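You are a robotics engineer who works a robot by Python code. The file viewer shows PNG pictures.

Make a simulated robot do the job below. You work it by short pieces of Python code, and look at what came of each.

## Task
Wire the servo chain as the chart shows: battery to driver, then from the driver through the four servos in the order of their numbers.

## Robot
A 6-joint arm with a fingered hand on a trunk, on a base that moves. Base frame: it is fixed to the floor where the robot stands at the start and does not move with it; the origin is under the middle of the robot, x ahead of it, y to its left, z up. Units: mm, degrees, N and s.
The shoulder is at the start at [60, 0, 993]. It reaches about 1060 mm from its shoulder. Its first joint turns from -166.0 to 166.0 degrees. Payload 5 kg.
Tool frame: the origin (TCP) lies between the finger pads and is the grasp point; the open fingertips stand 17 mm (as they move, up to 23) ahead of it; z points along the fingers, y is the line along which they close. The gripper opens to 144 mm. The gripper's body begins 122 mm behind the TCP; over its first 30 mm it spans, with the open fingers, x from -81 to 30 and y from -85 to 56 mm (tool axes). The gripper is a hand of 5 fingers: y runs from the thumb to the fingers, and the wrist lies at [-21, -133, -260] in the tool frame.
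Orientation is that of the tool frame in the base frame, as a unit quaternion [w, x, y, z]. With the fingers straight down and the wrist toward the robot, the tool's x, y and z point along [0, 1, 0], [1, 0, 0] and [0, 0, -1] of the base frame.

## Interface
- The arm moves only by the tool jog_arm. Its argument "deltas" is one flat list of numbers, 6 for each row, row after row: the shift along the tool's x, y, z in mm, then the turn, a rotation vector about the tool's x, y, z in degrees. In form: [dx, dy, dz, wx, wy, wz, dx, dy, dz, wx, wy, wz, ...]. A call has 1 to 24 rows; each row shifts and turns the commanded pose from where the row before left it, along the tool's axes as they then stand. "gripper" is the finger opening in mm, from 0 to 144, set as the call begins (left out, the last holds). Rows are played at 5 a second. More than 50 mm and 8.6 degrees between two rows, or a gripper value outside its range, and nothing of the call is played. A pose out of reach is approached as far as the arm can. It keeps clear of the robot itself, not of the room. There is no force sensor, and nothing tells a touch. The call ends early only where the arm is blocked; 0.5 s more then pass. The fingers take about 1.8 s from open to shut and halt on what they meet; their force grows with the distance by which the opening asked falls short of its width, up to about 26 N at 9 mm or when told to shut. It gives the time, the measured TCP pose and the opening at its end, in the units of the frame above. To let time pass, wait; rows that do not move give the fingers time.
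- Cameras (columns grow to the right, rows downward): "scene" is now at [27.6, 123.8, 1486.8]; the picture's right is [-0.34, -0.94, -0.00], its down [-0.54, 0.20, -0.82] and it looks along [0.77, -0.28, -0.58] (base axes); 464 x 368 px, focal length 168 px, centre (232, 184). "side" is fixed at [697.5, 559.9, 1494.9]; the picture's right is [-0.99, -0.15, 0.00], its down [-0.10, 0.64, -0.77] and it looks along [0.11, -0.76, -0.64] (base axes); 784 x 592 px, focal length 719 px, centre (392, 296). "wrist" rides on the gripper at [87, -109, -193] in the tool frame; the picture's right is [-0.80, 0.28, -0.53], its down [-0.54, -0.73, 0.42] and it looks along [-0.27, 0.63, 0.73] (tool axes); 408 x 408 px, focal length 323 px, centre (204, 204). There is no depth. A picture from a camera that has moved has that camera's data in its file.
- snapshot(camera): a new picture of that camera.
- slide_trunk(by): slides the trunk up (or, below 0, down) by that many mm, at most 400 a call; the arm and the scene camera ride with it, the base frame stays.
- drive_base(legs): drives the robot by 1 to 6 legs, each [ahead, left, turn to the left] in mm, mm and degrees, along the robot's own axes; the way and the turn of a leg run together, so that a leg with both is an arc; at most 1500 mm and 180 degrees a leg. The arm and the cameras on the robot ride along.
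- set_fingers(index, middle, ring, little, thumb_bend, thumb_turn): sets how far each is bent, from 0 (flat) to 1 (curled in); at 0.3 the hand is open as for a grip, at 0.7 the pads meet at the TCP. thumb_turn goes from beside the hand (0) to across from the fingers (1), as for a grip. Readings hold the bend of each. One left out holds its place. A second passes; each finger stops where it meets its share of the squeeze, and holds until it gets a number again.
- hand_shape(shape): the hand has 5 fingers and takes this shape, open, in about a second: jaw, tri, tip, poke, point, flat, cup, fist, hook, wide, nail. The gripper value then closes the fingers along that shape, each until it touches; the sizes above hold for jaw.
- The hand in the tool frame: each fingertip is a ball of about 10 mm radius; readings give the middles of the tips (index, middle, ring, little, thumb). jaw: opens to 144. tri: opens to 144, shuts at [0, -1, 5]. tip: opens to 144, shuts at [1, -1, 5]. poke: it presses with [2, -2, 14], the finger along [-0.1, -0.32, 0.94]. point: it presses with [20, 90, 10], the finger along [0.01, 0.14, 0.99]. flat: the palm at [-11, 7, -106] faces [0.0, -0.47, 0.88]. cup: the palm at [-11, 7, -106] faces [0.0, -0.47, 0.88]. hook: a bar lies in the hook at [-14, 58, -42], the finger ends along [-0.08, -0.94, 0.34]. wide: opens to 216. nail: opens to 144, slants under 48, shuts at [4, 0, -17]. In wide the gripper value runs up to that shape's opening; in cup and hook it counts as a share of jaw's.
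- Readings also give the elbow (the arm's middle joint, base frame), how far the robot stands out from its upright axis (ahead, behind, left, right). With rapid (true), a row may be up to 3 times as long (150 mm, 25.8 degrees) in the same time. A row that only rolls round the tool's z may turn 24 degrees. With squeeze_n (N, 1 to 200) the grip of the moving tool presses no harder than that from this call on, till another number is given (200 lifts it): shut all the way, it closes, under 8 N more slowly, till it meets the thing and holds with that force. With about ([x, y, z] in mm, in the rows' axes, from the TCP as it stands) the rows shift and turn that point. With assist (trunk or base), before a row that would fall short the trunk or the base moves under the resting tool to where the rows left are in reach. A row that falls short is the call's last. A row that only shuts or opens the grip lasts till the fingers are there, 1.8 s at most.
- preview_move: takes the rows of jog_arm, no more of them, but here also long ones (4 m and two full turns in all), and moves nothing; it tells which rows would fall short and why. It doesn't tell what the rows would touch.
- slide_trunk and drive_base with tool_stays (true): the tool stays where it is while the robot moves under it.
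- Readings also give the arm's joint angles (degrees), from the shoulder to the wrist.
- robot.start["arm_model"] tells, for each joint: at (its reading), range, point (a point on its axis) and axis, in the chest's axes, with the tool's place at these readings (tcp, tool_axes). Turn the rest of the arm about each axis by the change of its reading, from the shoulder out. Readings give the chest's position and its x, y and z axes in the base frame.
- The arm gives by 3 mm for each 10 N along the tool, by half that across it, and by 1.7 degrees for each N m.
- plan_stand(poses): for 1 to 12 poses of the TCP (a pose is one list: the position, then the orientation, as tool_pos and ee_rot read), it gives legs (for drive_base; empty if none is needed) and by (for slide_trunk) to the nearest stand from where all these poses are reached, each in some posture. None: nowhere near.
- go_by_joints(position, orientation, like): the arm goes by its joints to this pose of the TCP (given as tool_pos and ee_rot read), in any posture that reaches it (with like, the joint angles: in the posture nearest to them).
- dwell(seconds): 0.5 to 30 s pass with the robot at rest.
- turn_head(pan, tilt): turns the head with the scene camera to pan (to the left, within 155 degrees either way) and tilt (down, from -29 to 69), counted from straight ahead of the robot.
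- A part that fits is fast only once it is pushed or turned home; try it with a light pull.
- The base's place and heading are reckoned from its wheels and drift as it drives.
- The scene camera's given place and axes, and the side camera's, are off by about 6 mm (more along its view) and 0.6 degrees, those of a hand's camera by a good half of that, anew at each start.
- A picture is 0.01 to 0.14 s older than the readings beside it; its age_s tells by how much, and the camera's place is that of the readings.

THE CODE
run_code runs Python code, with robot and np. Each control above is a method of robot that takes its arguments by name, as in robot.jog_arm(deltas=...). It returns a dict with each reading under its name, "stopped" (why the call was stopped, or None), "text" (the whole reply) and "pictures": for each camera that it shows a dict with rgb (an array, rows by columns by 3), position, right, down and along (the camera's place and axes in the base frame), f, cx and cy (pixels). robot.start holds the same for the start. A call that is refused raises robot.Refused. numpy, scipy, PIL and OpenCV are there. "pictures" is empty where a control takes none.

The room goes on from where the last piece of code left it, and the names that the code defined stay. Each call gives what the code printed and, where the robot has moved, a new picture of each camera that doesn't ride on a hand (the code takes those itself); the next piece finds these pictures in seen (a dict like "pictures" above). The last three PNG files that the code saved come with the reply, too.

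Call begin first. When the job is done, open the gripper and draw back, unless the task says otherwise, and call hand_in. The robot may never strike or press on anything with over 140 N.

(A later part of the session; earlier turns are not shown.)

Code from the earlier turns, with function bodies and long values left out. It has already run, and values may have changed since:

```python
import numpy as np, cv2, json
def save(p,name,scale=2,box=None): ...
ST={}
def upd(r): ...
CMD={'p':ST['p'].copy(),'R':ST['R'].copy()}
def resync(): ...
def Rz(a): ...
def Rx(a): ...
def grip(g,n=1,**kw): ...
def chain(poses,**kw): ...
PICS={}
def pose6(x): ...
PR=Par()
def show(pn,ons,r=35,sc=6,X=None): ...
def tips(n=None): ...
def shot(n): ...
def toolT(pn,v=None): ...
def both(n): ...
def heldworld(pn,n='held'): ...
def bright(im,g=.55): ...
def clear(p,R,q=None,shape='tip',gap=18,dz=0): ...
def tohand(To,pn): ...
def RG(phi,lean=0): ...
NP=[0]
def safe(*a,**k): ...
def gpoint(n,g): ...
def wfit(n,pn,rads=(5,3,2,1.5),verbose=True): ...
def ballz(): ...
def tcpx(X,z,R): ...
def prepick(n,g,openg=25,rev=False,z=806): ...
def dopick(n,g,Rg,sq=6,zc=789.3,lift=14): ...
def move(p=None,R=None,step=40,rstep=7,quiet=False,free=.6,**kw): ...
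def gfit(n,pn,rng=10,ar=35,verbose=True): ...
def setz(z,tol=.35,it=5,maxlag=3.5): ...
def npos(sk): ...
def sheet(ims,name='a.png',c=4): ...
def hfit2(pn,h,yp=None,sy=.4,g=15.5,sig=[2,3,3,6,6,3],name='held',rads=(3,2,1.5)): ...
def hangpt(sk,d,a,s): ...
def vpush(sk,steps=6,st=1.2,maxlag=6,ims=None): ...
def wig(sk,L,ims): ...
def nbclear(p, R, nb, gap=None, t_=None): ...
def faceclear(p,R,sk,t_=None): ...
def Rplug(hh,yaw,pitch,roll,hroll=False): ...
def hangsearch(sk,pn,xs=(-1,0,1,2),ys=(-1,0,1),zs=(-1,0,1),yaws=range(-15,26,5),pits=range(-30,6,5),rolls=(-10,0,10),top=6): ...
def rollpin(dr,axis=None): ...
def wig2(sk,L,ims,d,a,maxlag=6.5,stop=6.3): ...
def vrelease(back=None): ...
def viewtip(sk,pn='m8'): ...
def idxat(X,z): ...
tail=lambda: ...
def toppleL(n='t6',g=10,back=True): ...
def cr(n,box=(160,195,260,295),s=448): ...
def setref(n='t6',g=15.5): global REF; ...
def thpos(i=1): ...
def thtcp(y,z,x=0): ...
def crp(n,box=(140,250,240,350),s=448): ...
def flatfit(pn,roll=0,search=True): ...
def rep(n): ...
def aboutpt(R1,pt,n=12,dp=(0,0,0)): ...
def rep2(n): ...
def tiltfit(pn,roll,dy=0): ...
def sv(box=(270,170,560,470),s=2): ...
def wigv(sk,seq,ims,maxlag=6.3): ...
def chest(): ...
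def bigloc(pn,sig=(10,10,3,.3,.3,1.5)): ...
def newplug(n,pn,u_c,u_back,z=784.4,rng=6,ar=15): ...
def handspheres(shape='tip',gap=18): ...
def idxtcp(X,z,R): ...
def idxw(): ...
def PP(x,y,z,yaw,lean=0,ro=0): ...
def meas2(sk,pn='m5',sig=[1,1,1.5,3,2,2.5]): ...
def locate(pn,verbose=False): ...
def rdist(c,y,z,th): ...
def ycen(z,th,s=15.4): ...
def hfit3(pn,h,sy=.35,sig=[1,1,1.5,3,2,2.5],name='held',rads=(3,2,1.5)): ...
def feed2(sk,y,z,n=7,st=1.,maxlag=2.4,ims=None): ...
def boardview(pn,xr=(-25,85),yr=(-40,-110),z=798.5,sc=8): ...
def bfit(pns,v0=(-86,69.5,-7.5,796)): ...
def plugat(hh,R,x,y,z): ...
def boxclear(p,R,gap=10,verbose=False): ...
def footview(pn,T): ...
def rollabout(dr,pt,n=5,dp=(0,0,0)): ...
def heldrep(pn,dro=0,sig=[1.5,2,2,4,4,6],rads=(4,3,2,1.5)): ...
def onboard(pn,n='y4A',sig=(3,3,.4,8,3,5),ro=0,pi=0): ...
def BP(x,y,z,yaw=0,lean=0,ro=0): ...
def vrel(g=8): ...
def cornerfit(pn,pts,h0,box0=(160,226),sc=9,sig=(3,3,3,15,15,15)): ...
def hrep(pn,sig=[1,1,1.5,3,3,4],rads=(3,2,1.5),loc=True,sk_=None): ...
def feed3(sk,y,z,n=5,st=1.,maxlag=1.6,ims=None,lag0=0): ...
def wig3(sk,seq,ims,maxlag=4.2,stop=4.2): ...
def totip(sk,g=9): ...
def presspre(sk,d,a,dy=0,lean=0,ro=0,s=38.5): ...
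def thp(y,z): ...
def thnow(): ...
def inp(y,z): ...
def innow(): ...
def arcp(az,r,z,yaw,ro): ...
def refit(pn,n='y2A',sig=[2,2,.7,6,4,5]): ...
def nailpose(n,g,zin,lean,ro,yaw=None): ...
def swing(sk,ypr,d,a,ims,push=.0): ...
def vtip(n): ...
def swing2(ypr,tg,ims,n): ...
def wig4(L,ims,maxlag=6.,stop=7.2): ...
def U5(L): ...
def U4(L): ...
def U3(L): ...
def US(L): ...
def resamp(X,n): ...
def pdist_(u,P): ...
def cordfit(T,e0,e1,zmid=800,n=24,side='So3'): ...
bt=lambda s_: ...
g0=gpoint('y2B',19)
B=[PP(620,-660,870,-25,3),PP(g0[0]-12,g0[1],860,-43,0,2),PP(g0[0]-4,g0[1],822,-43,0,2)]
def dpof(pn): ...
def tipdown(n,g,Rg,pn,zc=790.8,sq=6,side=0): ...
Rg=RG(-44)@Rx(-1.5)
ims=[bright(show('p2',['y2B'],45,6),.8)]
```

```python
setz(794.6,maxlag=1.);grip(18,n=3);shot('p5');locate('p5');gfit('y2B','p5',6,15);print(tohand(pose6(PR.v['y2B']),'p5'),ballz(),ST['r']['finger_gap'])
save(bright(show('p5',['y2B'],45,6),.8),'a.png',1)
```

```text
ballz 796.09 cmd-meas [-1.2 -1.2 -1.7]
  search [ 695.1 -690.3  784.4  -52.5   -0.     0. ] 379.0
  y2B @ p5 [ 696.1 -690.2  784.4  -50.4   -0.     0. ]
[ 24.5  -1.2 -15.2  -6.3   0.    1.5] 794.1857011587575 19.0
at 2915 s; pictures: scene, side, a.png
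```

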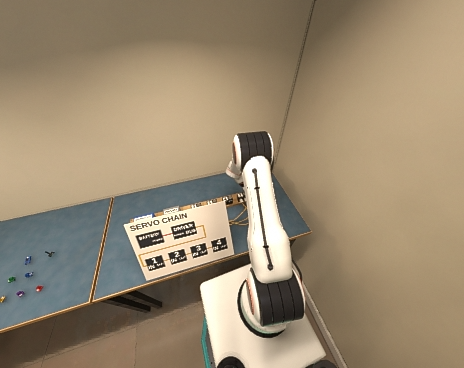

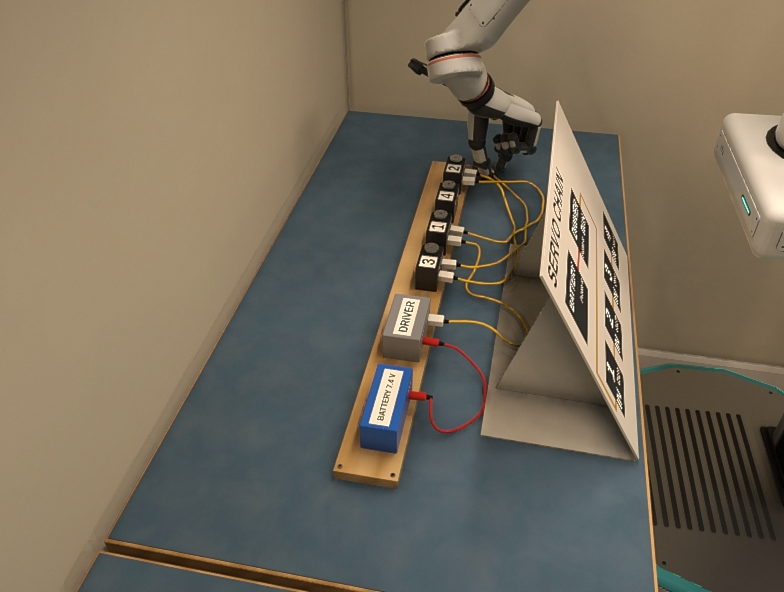

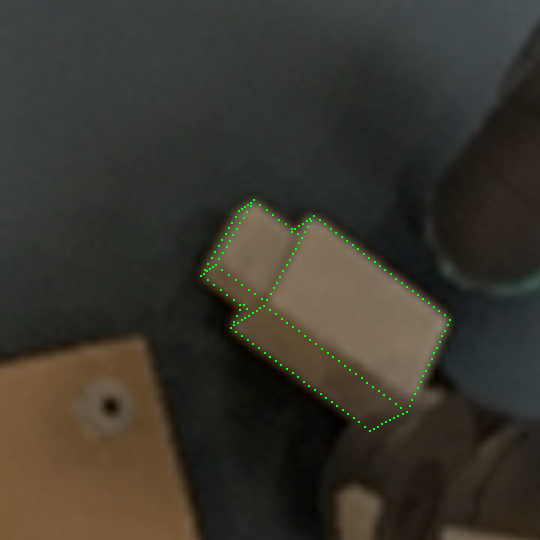

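```python
n='y2B';ims=[]
def cagestep(n,pn,dside,g=12,z=794.8,dback=0):
    v=PR.v[n];Rn=RG(v[3]+2)@Rx(-1.5);G=gpoint(n,g+dback)+Rz(v[3])@[0,dside,0]-dpof(pn)
    move(tcpx(G,z,Rn),Rn,step=3,rstep=2,quiet=True,free=0)
    NP[0]+=1;p2='k%d'%NP[0];shot(p2);locate(p2);PR.v[n][:3]+=Rz(v[3])@[0,min(dside+4,0),0];gfit(n,p2,6,15,False);print(p2,np.round(PR.v[n],1),tohand(pose6(PR.v[n]),p2),round(ballz(),1));ims.append(bright(show(p2,[n],40,6),.8));return p2
pn=cagestep(n,'p5',0)
for i in range(3): pn=cagestep(n,pn,-15)
sheet(ims,'a.png',4)
```

```text
k652 [ 697.  -691.6  784.4  -53.1   -0.     0. ] [ 17.   -0.4 -14.4  -4.6  -0.    1.7] 795.7
k653 [ 684.4 -699.7  784.4  -62.1   -0.     0. ] [ 13.8  -1.3 -15.2 -11.2   0.    1.6] 794.9
k654 [ 671.2 -706.   784.4  -69.5   -0.     0. ] [ 14.   -0.2 -14.1  -9.4   0.    1.3] 795.1
k655 [ 658.5 -710.8  784.4  -77.1   -0.     0. ] [ 13.8   0.4 -12.7  -9.8   0.    1.3] 793.7
at 2920 s; pictures: scene, side, a.png
```

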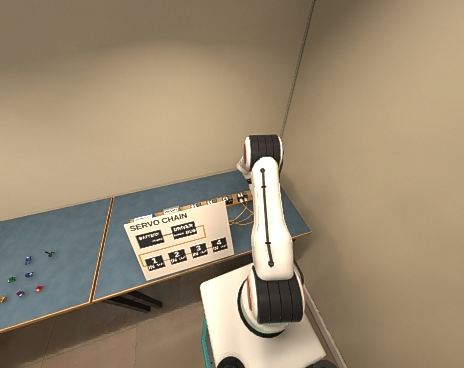

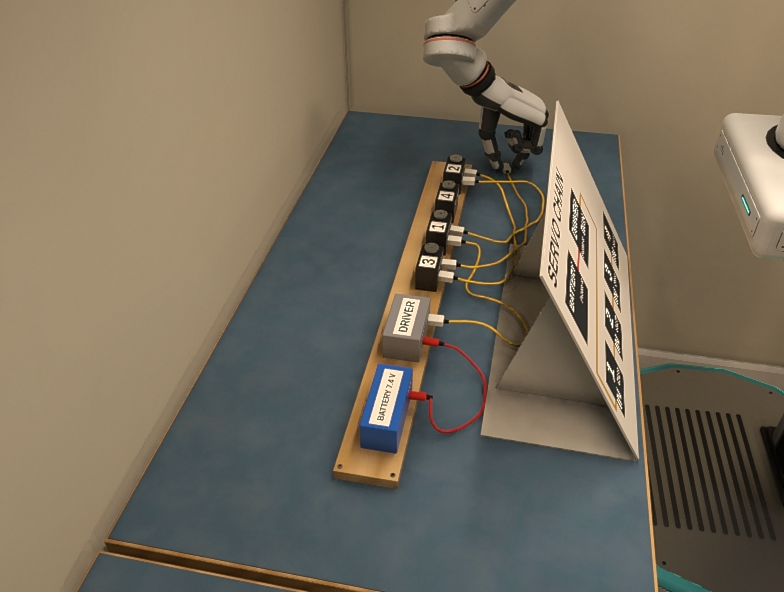

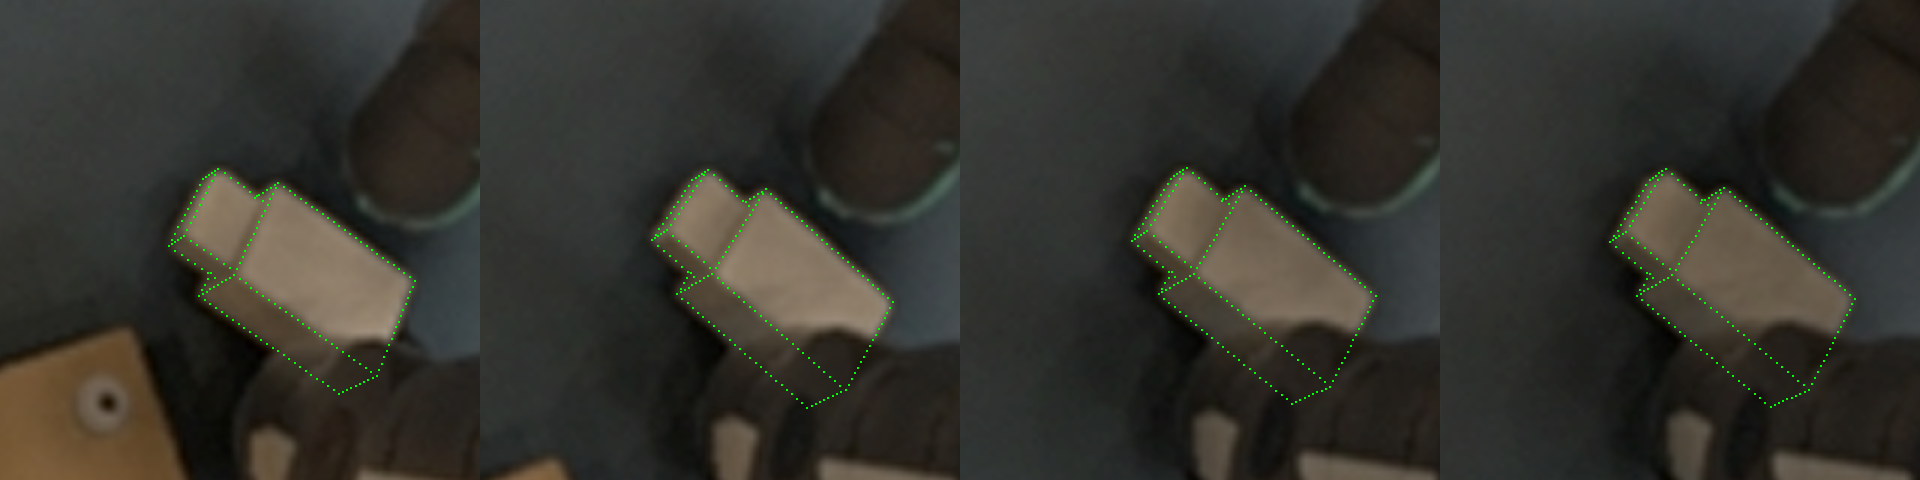

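```python
move(CMD['p']+[0,0,22],step=5,quiet=True);shot('p6');locate('p6');gfit(n,'p6',9,15)
safe([PP(645,-690,885,-60)],cl=5,step=12,rstep=3)
upd(robot.hand_shape(shape='nail'));grip(25,n=6,squeeze_n=6);resync()
both('p7');wfit(n,'p7');print(ST['r']['shape'],tips().tolist())
g0=gpoint(n,6);print(g0)
A=[PP(g0[0],g0[1],810,PR.v[n][3]),PP(g0[0],g0[1],789,PR.v[n][3]),PP(640,-660,792,-68),PP(625,-625,792,-62),PP(618,-605,792,-60),PP(612,-590,792,-55),PP(612,-570,792,-45),PP(612,-570,830,-45)]
for m,q in chain(A,shape='nail'): print(m,q)
save(bright(PICS['p7']['rgb'],.8),'a.png',2)
```

```text
search [ 656.7 -709.8  784.4  -76.1   -0.     0. ] 474.0
  y2B @ p6 [ 657.2 -710.2  784.4  -76.9   -0.     0. ]
at [ 644.9 -689.2  888.6] err [ 0.8  0.5 -0.8] [-0.2 -0.  -0.1] gap 18.9 J [16.0, 39.3, 0.0, 98.1, -52.0, 85.6, 124.4]
  y2B @ p7 [ 657.8 -710.5  784.4  -76.8   -0.     0. ]
nail [[4.2, 23.9, -15.8], [3.4, -24.2, -18.1]]
[ 656.4 -704.7  784.4]
{'chart': 159, 'dev': 38, 'table': 20, 'wall': 194, 'rwall': 108, 'jump': 4, 'err': np.float64(0.0), 'j6': 86} [ 19.4  55.4   0.   84.9 -45.2  86.7 133.5]
{'chart': 152, 'dev': 36, 'table': -1, 'wall': 194, 'rwall': 109, 'jump': 3, 'err': np.float64(0.0), 'j6': 85} [ 19.4  58.    0.   83.8 -44.7  85.  134.6]
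{'chart': 110, 'dev': 16, 'table': 0, 'wall': 209, 'rwall': 141, 'jump': 5, 'err': np.float64(0.0), 'j6': 78} [ 14.3  52.9   0.   94.2 -45.1  77.9 137.2]
{'chart': 72, 'dev': 26, 'table': 2, 'wall': 224, 'rwall': 198, 'jump': 4, 'err': np.float64(0.0), 'j6': 73} [ 10.   49.7   0.  101.2 -45.3  73.1 139.7]
{'chart': 55, 'dev': 45, 'table': 2, 'wall': 239, 'rwall': 239, 'jump': 3, 'err': np.float64(0.0), 'j6': 71} [  7.6  48.5   0.  103.9 -44.8  71.4 141.2]
{'chart': 34, 'dev': 55, 'table': 2, 'wall': 246, 'rwall': 249, 'jump': 3, 'err': np.float64(0.0), 'j6': 69} [  5.2  47.1   0.  107.2 -46.1  68.7 141.9]
{'chart': 6, 'dev': 59, 'table': 2, 'wall': 247, 'rwall': 255, 'jump': 2, 'err': np.float64(0.0), 'j6': 65} [  1.2  45.4   0.  111.1 -49.7  64.8 141.9]
{'chart': 15, 'dev': 66, 'table': 21, 'wall': 250, 'rwall': 261, 'jump': 3, 'err': np.float64(0.0), 'j6': 67} [  1.2  40.1   0.  113.  -49.7  68.5 138.5]
at 2928 s; pictures: scene, side, a.png
```

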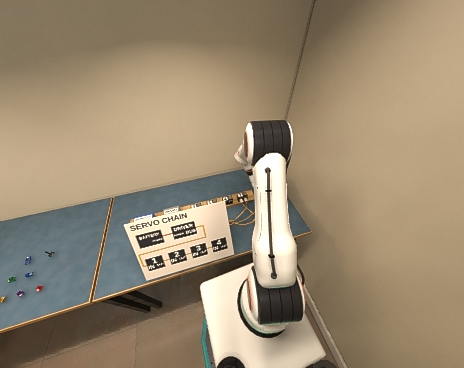

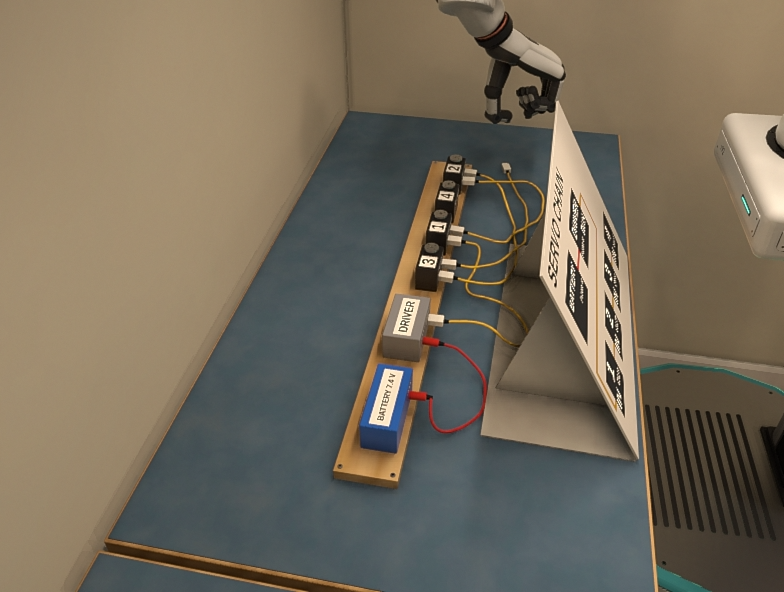

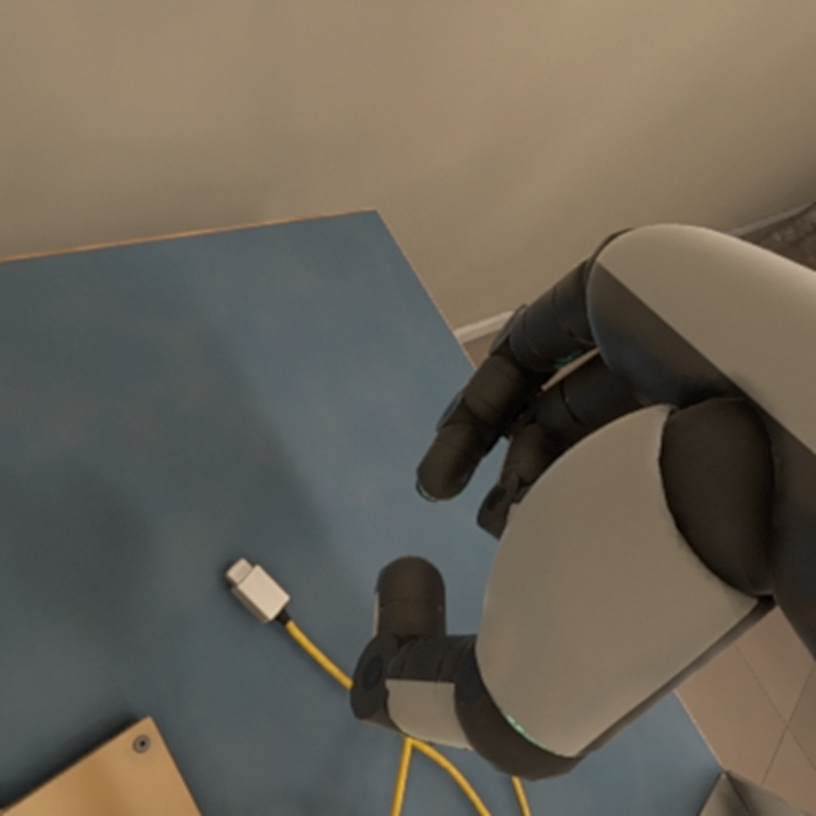

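```python
Rg=prepick(n,7);h0,ims=dopick(n,7,Rg,zc=788.5,lift=5);print(ballz(),ST['r']['finger_gap'],PR.v['held']);sheet([cv2.resize(i,(480,420)) for i in ims],'a.png',2)
```

```text
y2B @ w1 [ 656.7 -710.9  784.4  -77.3   -0.     0. ]
ball z 789.9 791.1 gap 14.8 [[3.2, 15.5, -18.3], [3.6, -16.3, -19.3]]
  y2B @ g0 [ 656.7 -712.2  784.4  -72.5   -0.     0. ]
in hand [13.   0.5 13.3  4.9  0.1 -0.1]
  held@ g1 [13.6, 0.5, 13.9, 3.7, -4.8, 1.0] +- [0.2, 0.3, 0.5, 0.8, 0.8, 2.2] gap 12.1
792.6038321466978 12.1 [13.6  0.5 13.9  3.7 -4.8  1. ]
at 2936 s; pictures: scene, side, a.png
```

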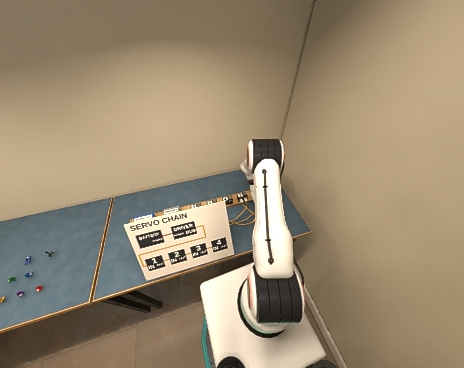

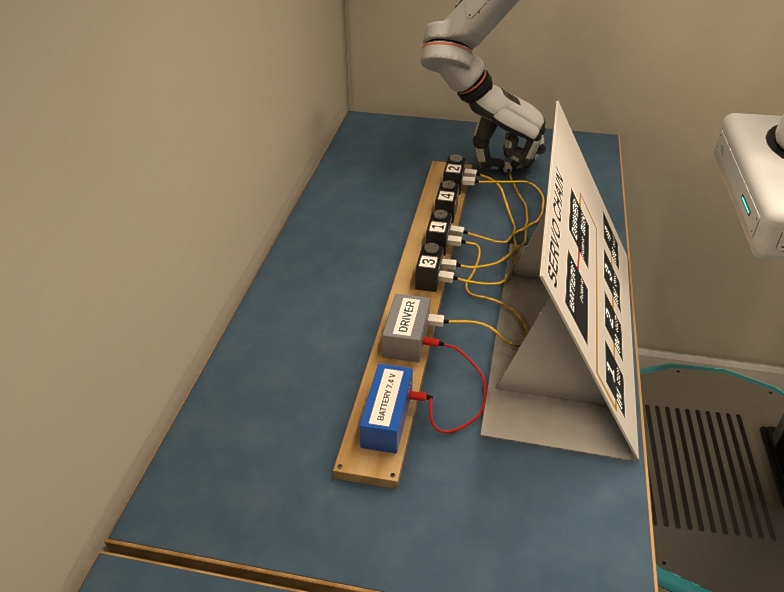

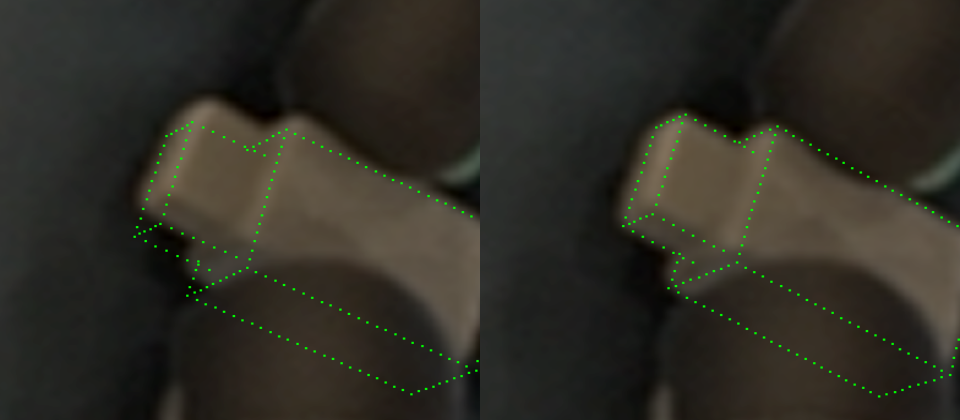

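```python
grip(0,n=1,squeeze_n=8);print(np.round(heldworld('g1')[1],1))
def sidecrop(pn,box=(440,140,570,290),s=5): return cv2.resize(PICS['S'+pn]['rgb'][box[1]:box[3],box[0]:box[2]],None,fx=s,fy=s,interpolation=cv2.INTER_CUBIC)
ims=[];W=[]
for i,P in enumerate([PP(640,-675,793,-74),PP(626,-645,793,-70)]):
    move(*P,step=4,rstep=1.5,quiet=True,free=0);pn='q%d'%i;both(pn);W.append(heldrep(pn,sig=[1,1,1.5,3,4,4]));ims.append(sidecrop(pn))
ims.append(cv2.resize(bright(PICS[pn]['rgb'],.8),(650,750)));sheet(ims,'a.png',3);sheet(W,'b.png',2)
```

```text
[ 658.7 -711.7  789.5]
  held@ q0 [13.7, 0.0, 13.6, 2.2, -4.9, 0.9] +- [0.2, 0.3, 0.5, 0.8, 0.9, 2.0] gap 10.7
   world ang [-68.2  -4.8   1. ] pos [-87.5 -87.3 787.6] lag [0.3 1.  0.6]
  held@ q1 [13.6, -0.1, 13.3, 2.2, -4.7, -0.3] +- [0.2, 0.3, 0.5, 0.8, 0.8, 2.3] gap 10.7
   world ang [-64.3  -4.2  -0.1] pos [-103.7  -58.1  788.1] lag [ 0.2  0.5 -0.6]
at 2941 s; pictures: scene, side, a.png, b.png
```

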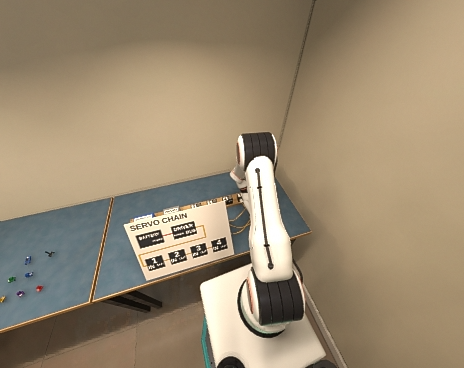

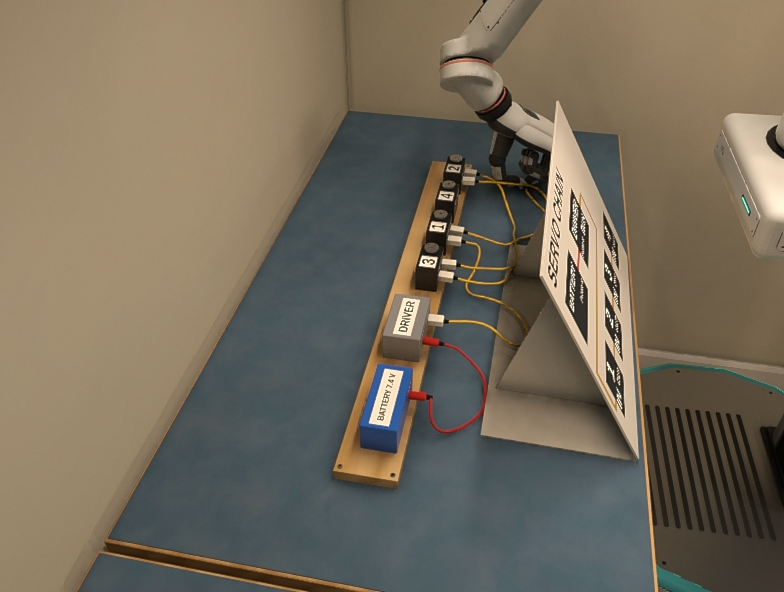

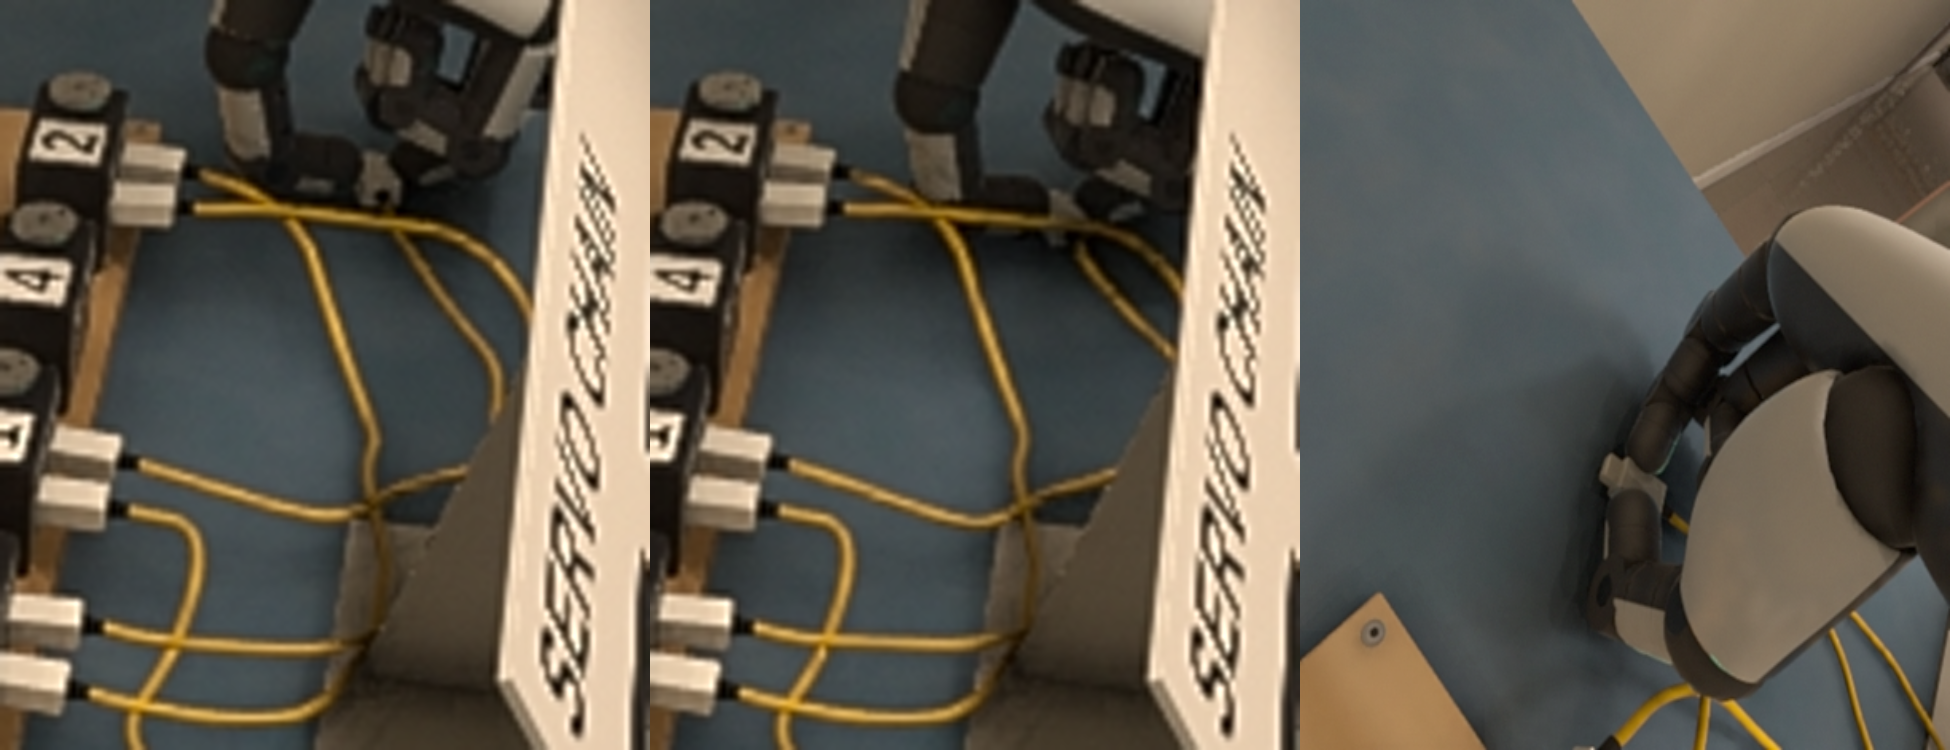

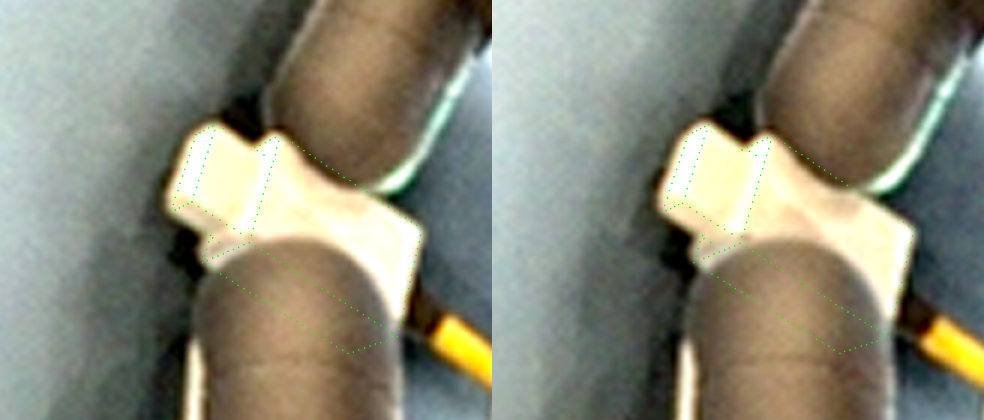

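```python
ims=[];W=[]
for i,P in enumerate([PP(620,-622,792.5,-68),PP(616,-600,792.5,-66)]):
    print(clear(*P,None,'nail',11))
    move(*P,step=3,rstep=1.5,quiet=True,free=0);pn='q%d'%(i+2);both(pn);W.append(heldrep(pn,sig=[1,1,1.5,3,4,4]));ims.append(sidecrop(pn))
ims.append(cv2.resize(bright(PICS[pn]['rgb'],.8),(650,750)));sheet(ims,'a.png',3);sheet(W,'b.png',2)
```

```text
{'chart': 106, 'dev': 38, 'table': 2, 'wall': 239, 'rwall': 211}
  held@ q2 [13.6, -0.2, 13.2, 1.9, -4.4, -0.8] +- [0.2, 0.3, 0.5, 0.8, 0.9, 2.3] gap 10.7
   world ang [-62.9  -4.4  -0.3] pos [-110.2  -35.3  787.9] lag [-0.  -0.4 -0. ]
{'chart': 84, 'dev': 44, 'table': 2, 'wall': 243, 'rwall': 237}
  held@ q3 [13.6, -0.3, 13.2, 2.1, -4.6, -2.0] +- [0.2, 0.3, 0.5, 0.8, 0.9, 2.3] gap 10.8
   world ang [-60.7  -4.6  -1.7] pos [-114.7  -14.1  786.8] lag [ 1.5  0.4 -0.1]
at 2945 s; pictures: scene, side, a.png, b.png
```

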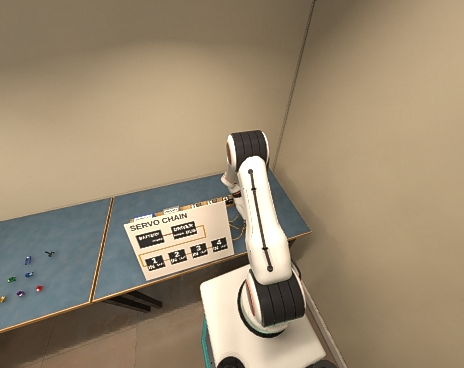

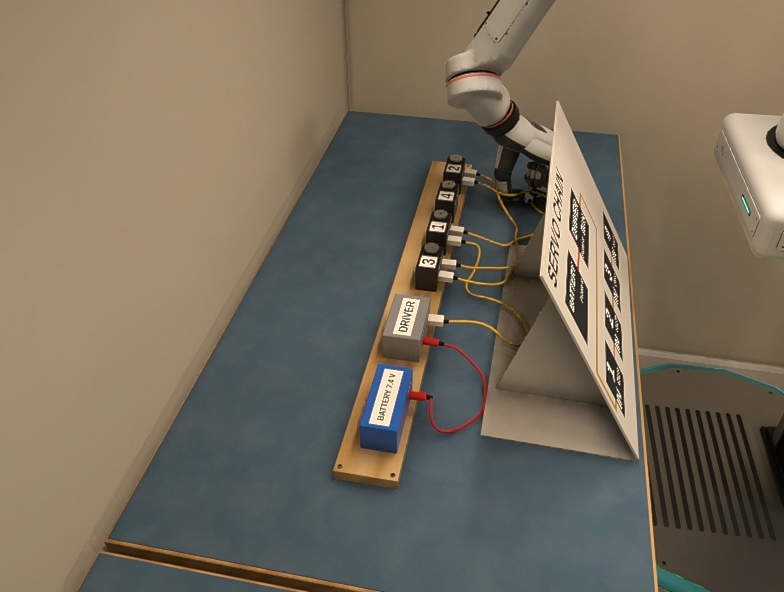

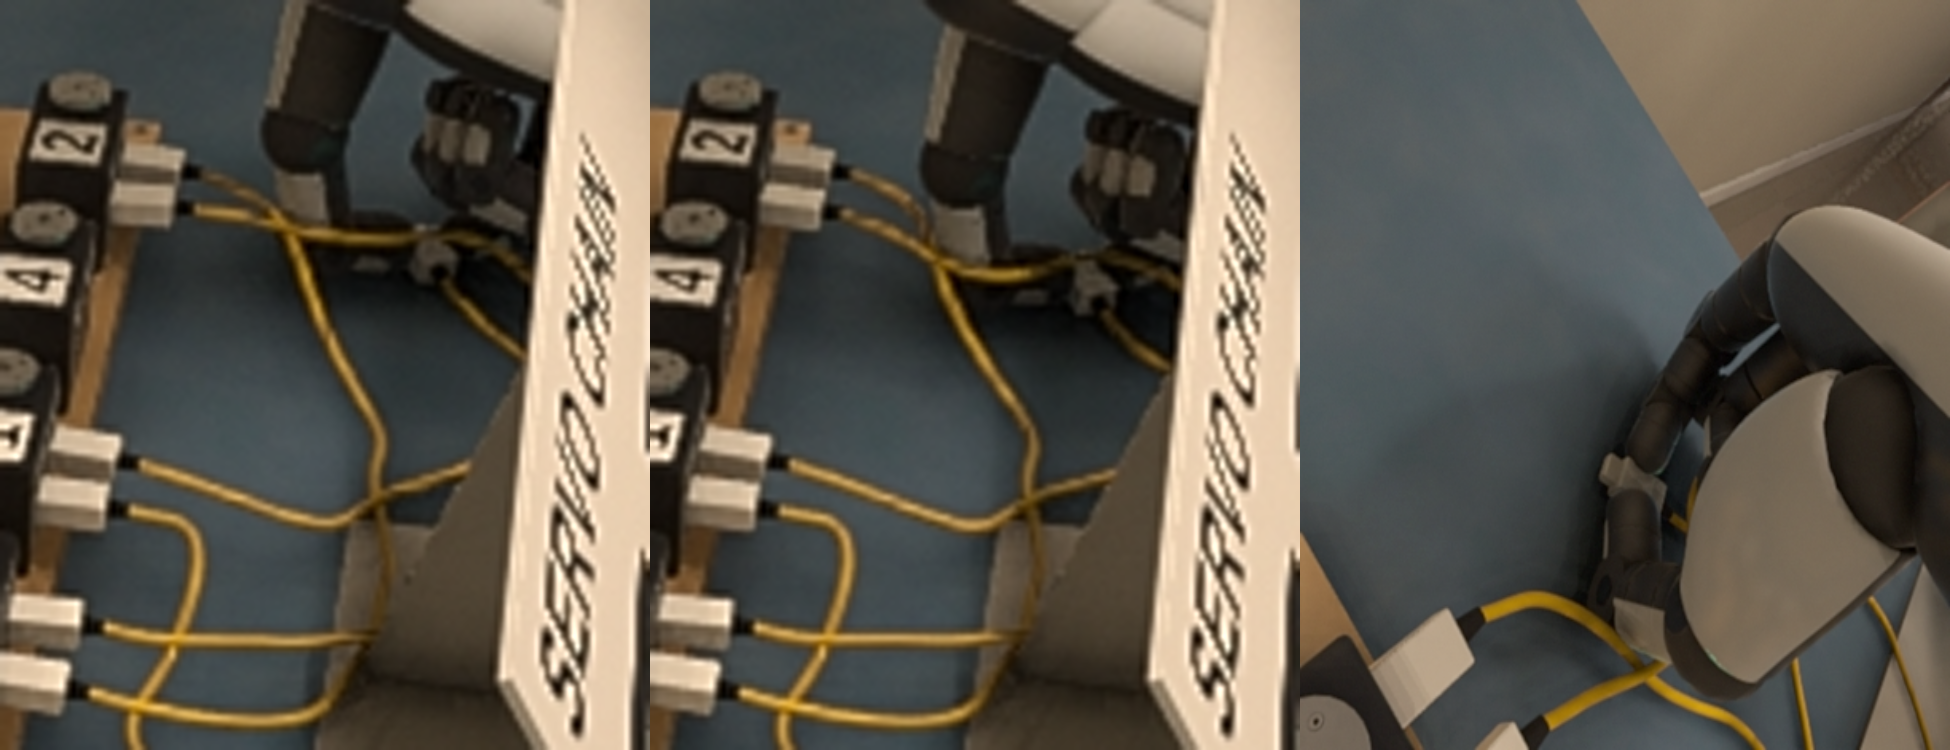

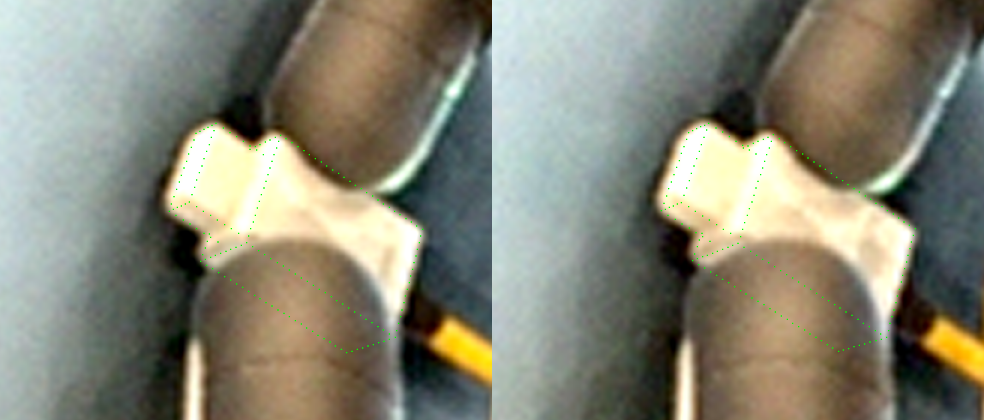

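```python
P=PP(608,-587,792.3,-64);print(clear(*P,None,'nail',20),clear(P[0]+[0,0,50],P[1],None,'nail',20))
move(*P,step=3,rstep=1.5,quiet=True,free=0);both('q4');ims=[sidecrop('q4')]
move(CMD['p']+[0,0,790.3-ballz()],step=2,quiet=True,free=0);shot('g3');Rw,tw=heldworld('g3');print(np.round(tw,1),ballz())
grip(21,n=3);both('q5');ims.append(sidecrop('q5'))
move(CMD['p']+[0,0,14],step=3,quiet=True,free=0)
move(CMD['p']+[3,-8,26],step=4,quiet=True);both('q6');ims.append(sidecrop('q6'))
sheet(ims,'a.png',3);sheet([cv2.resize(bright(PICS[k]['rgb'],.7),None,fx=2.3,fy=2.3,interpolation=cv2.INTER_CUBIC) for k in ('q5','q6')],'b.png',2)
```

```text
{'chart': 66, 'dev': 54, 'table': 2, 'wall': 251, 'rwall': 255} {'chart': 56, 'dev': 69, 'table': 52, 'wall': 251, 'rwall': 255}
[ 612.  -596.6  786.5] 790.9019840849654
at 2951 s; pictures: scene, side, a.png, b.png
```

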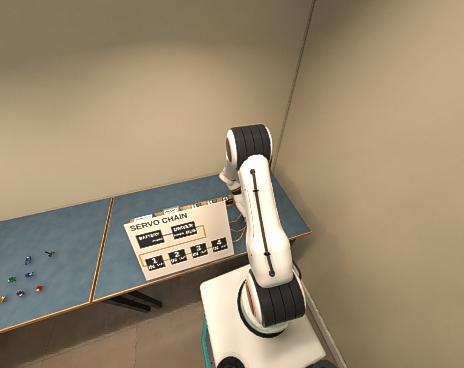

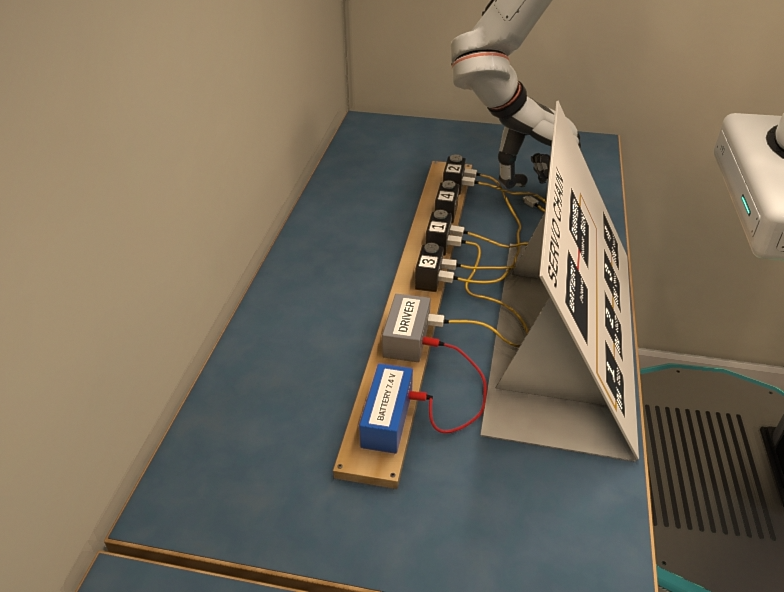

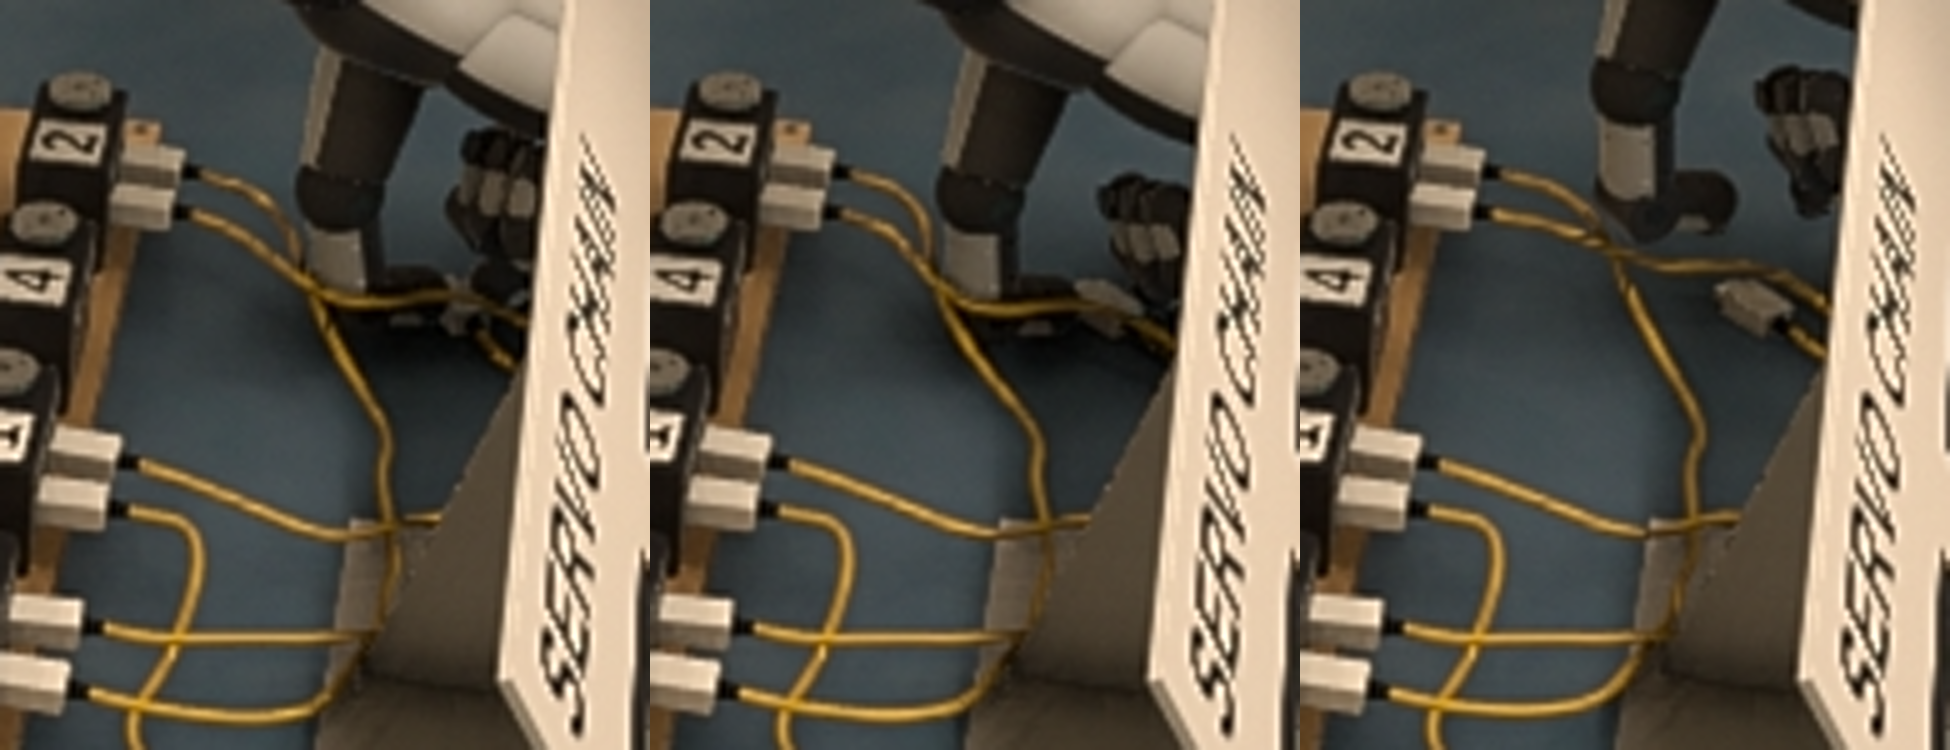

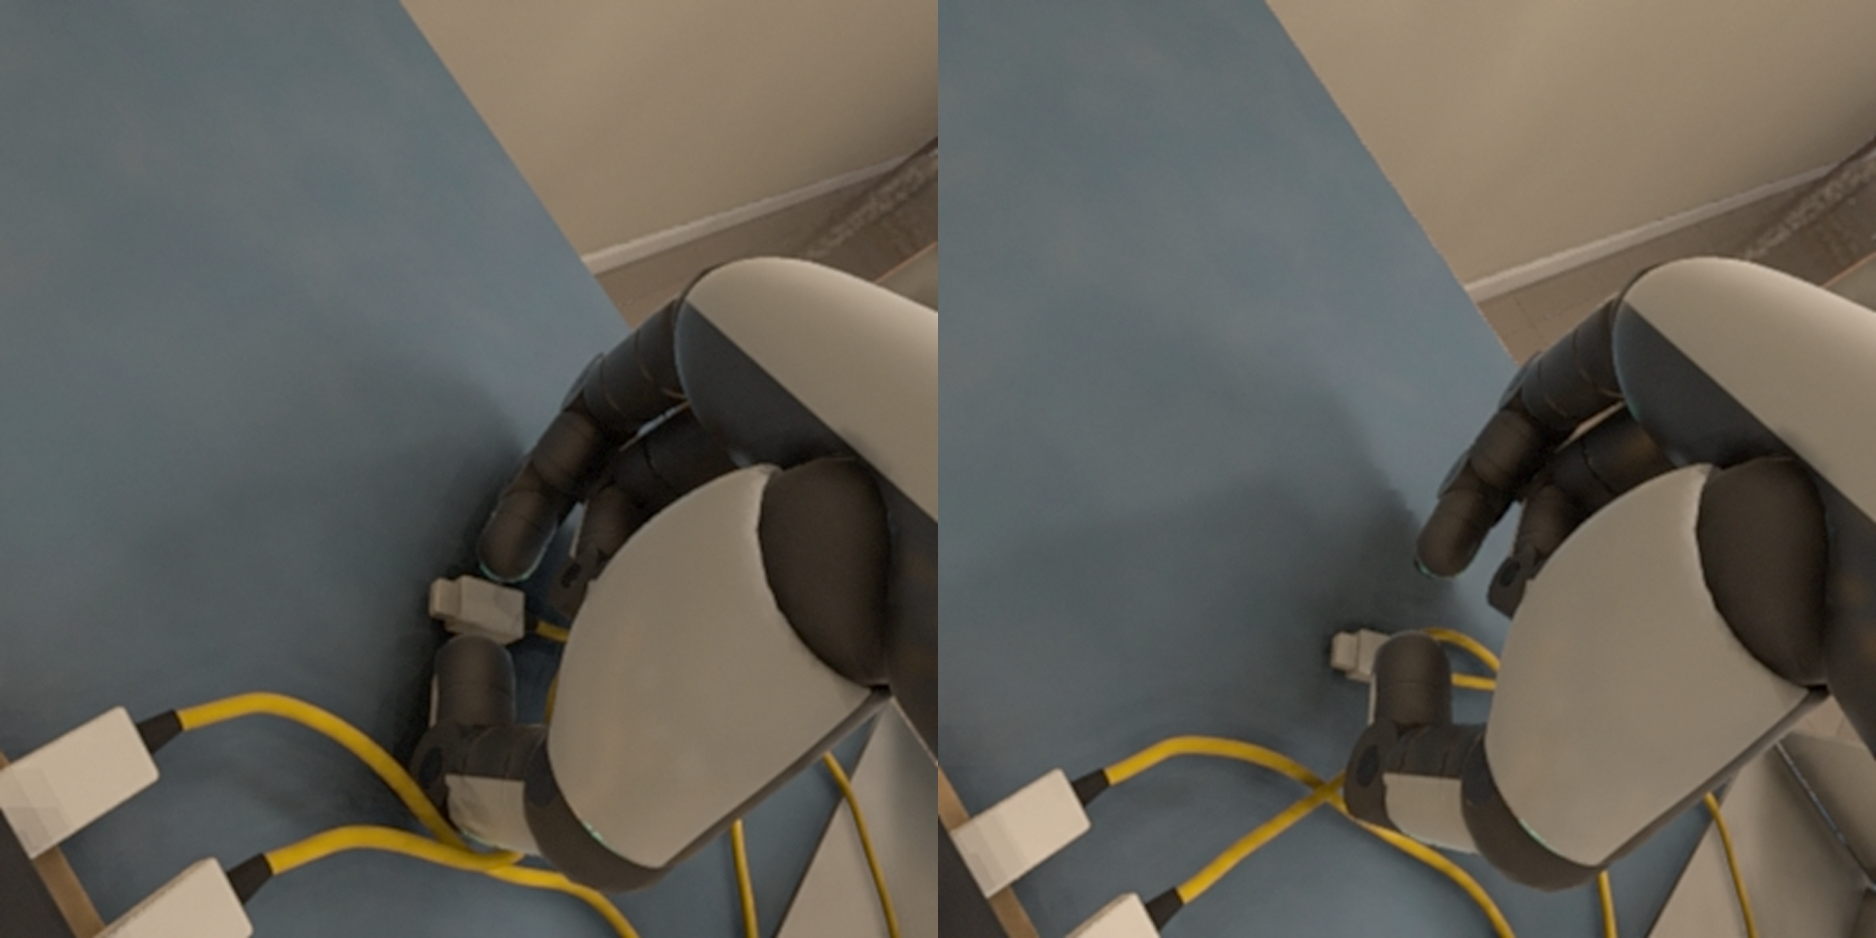

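```python
Q0=PP(605,-615,865,-55,2);Q1=PP(560,-660,860,-25,8);Q2=PP(550,-615,860,-5,10)
for m,q in chain([Q0,Q1,Q2],shape='nail'): print(m,q)
safe([Q0,Q1],cl=8,step=10,rstep=3);both('r1');locate('r1')
safe([Q2],cl=8,step=10,rstep=3);both('r2');locate('r2')
sheet([cv2.resize(bright(PICS[k]['rgb'],.8),None,fx=2.4,fy=2.4,interpolation=cv2.INTER_CUBIC) for k in ('r1','r2')],'a.png',2)
save(PICS['Sr2']['rgb'],'c.png',6,(400,140,580,370))
```

```text
{'chart': 74, 'dev': 71, 'table': 57, 'wall': 247, 'rwall': 222, 'jump': 4, 'err': np.float64(0.0), 'j6': 76} [  8.9  37.4   0.  109.9 -47.6  76.3 131.8]
{'chart': 61, 'dev': 89, 'table': 70, 'wall': 252, 'rwall': 155, 'jump': 3, 'err': np.float64(0.0), 'j6': 61} [ 13.1  31.    0.  123.8 -62.4  60.6 120.4]
{'chart': 24, 'dev': 144, 'table': 70, 'wall': 300, 'rwall': 165, 'jump': 2, 'err': np.float64(0.0), 'j6': 54} [  5.7  26.4   0.  133.3 -71.2  53.7 121.4]
at [ 554.  -658.2  842.4] err [-0.2  0.2 -0.9] [-0.2 -0.2 -0. ] gap 23.6 J [13.0, 30.6, 0.0, 124.2, -62.5, 60.4, 120.9]
at [ 544.  -614.7  844.3] err [0.5 0.7 0.8] [ 0.1 -0.2 -0.1] gap 23.6 J [5.7, 26.2, 0.0, 133.4, -71.2, 53.6, 121.5]
at 2957 s; pictures: scene, side, a.png, c.png
```

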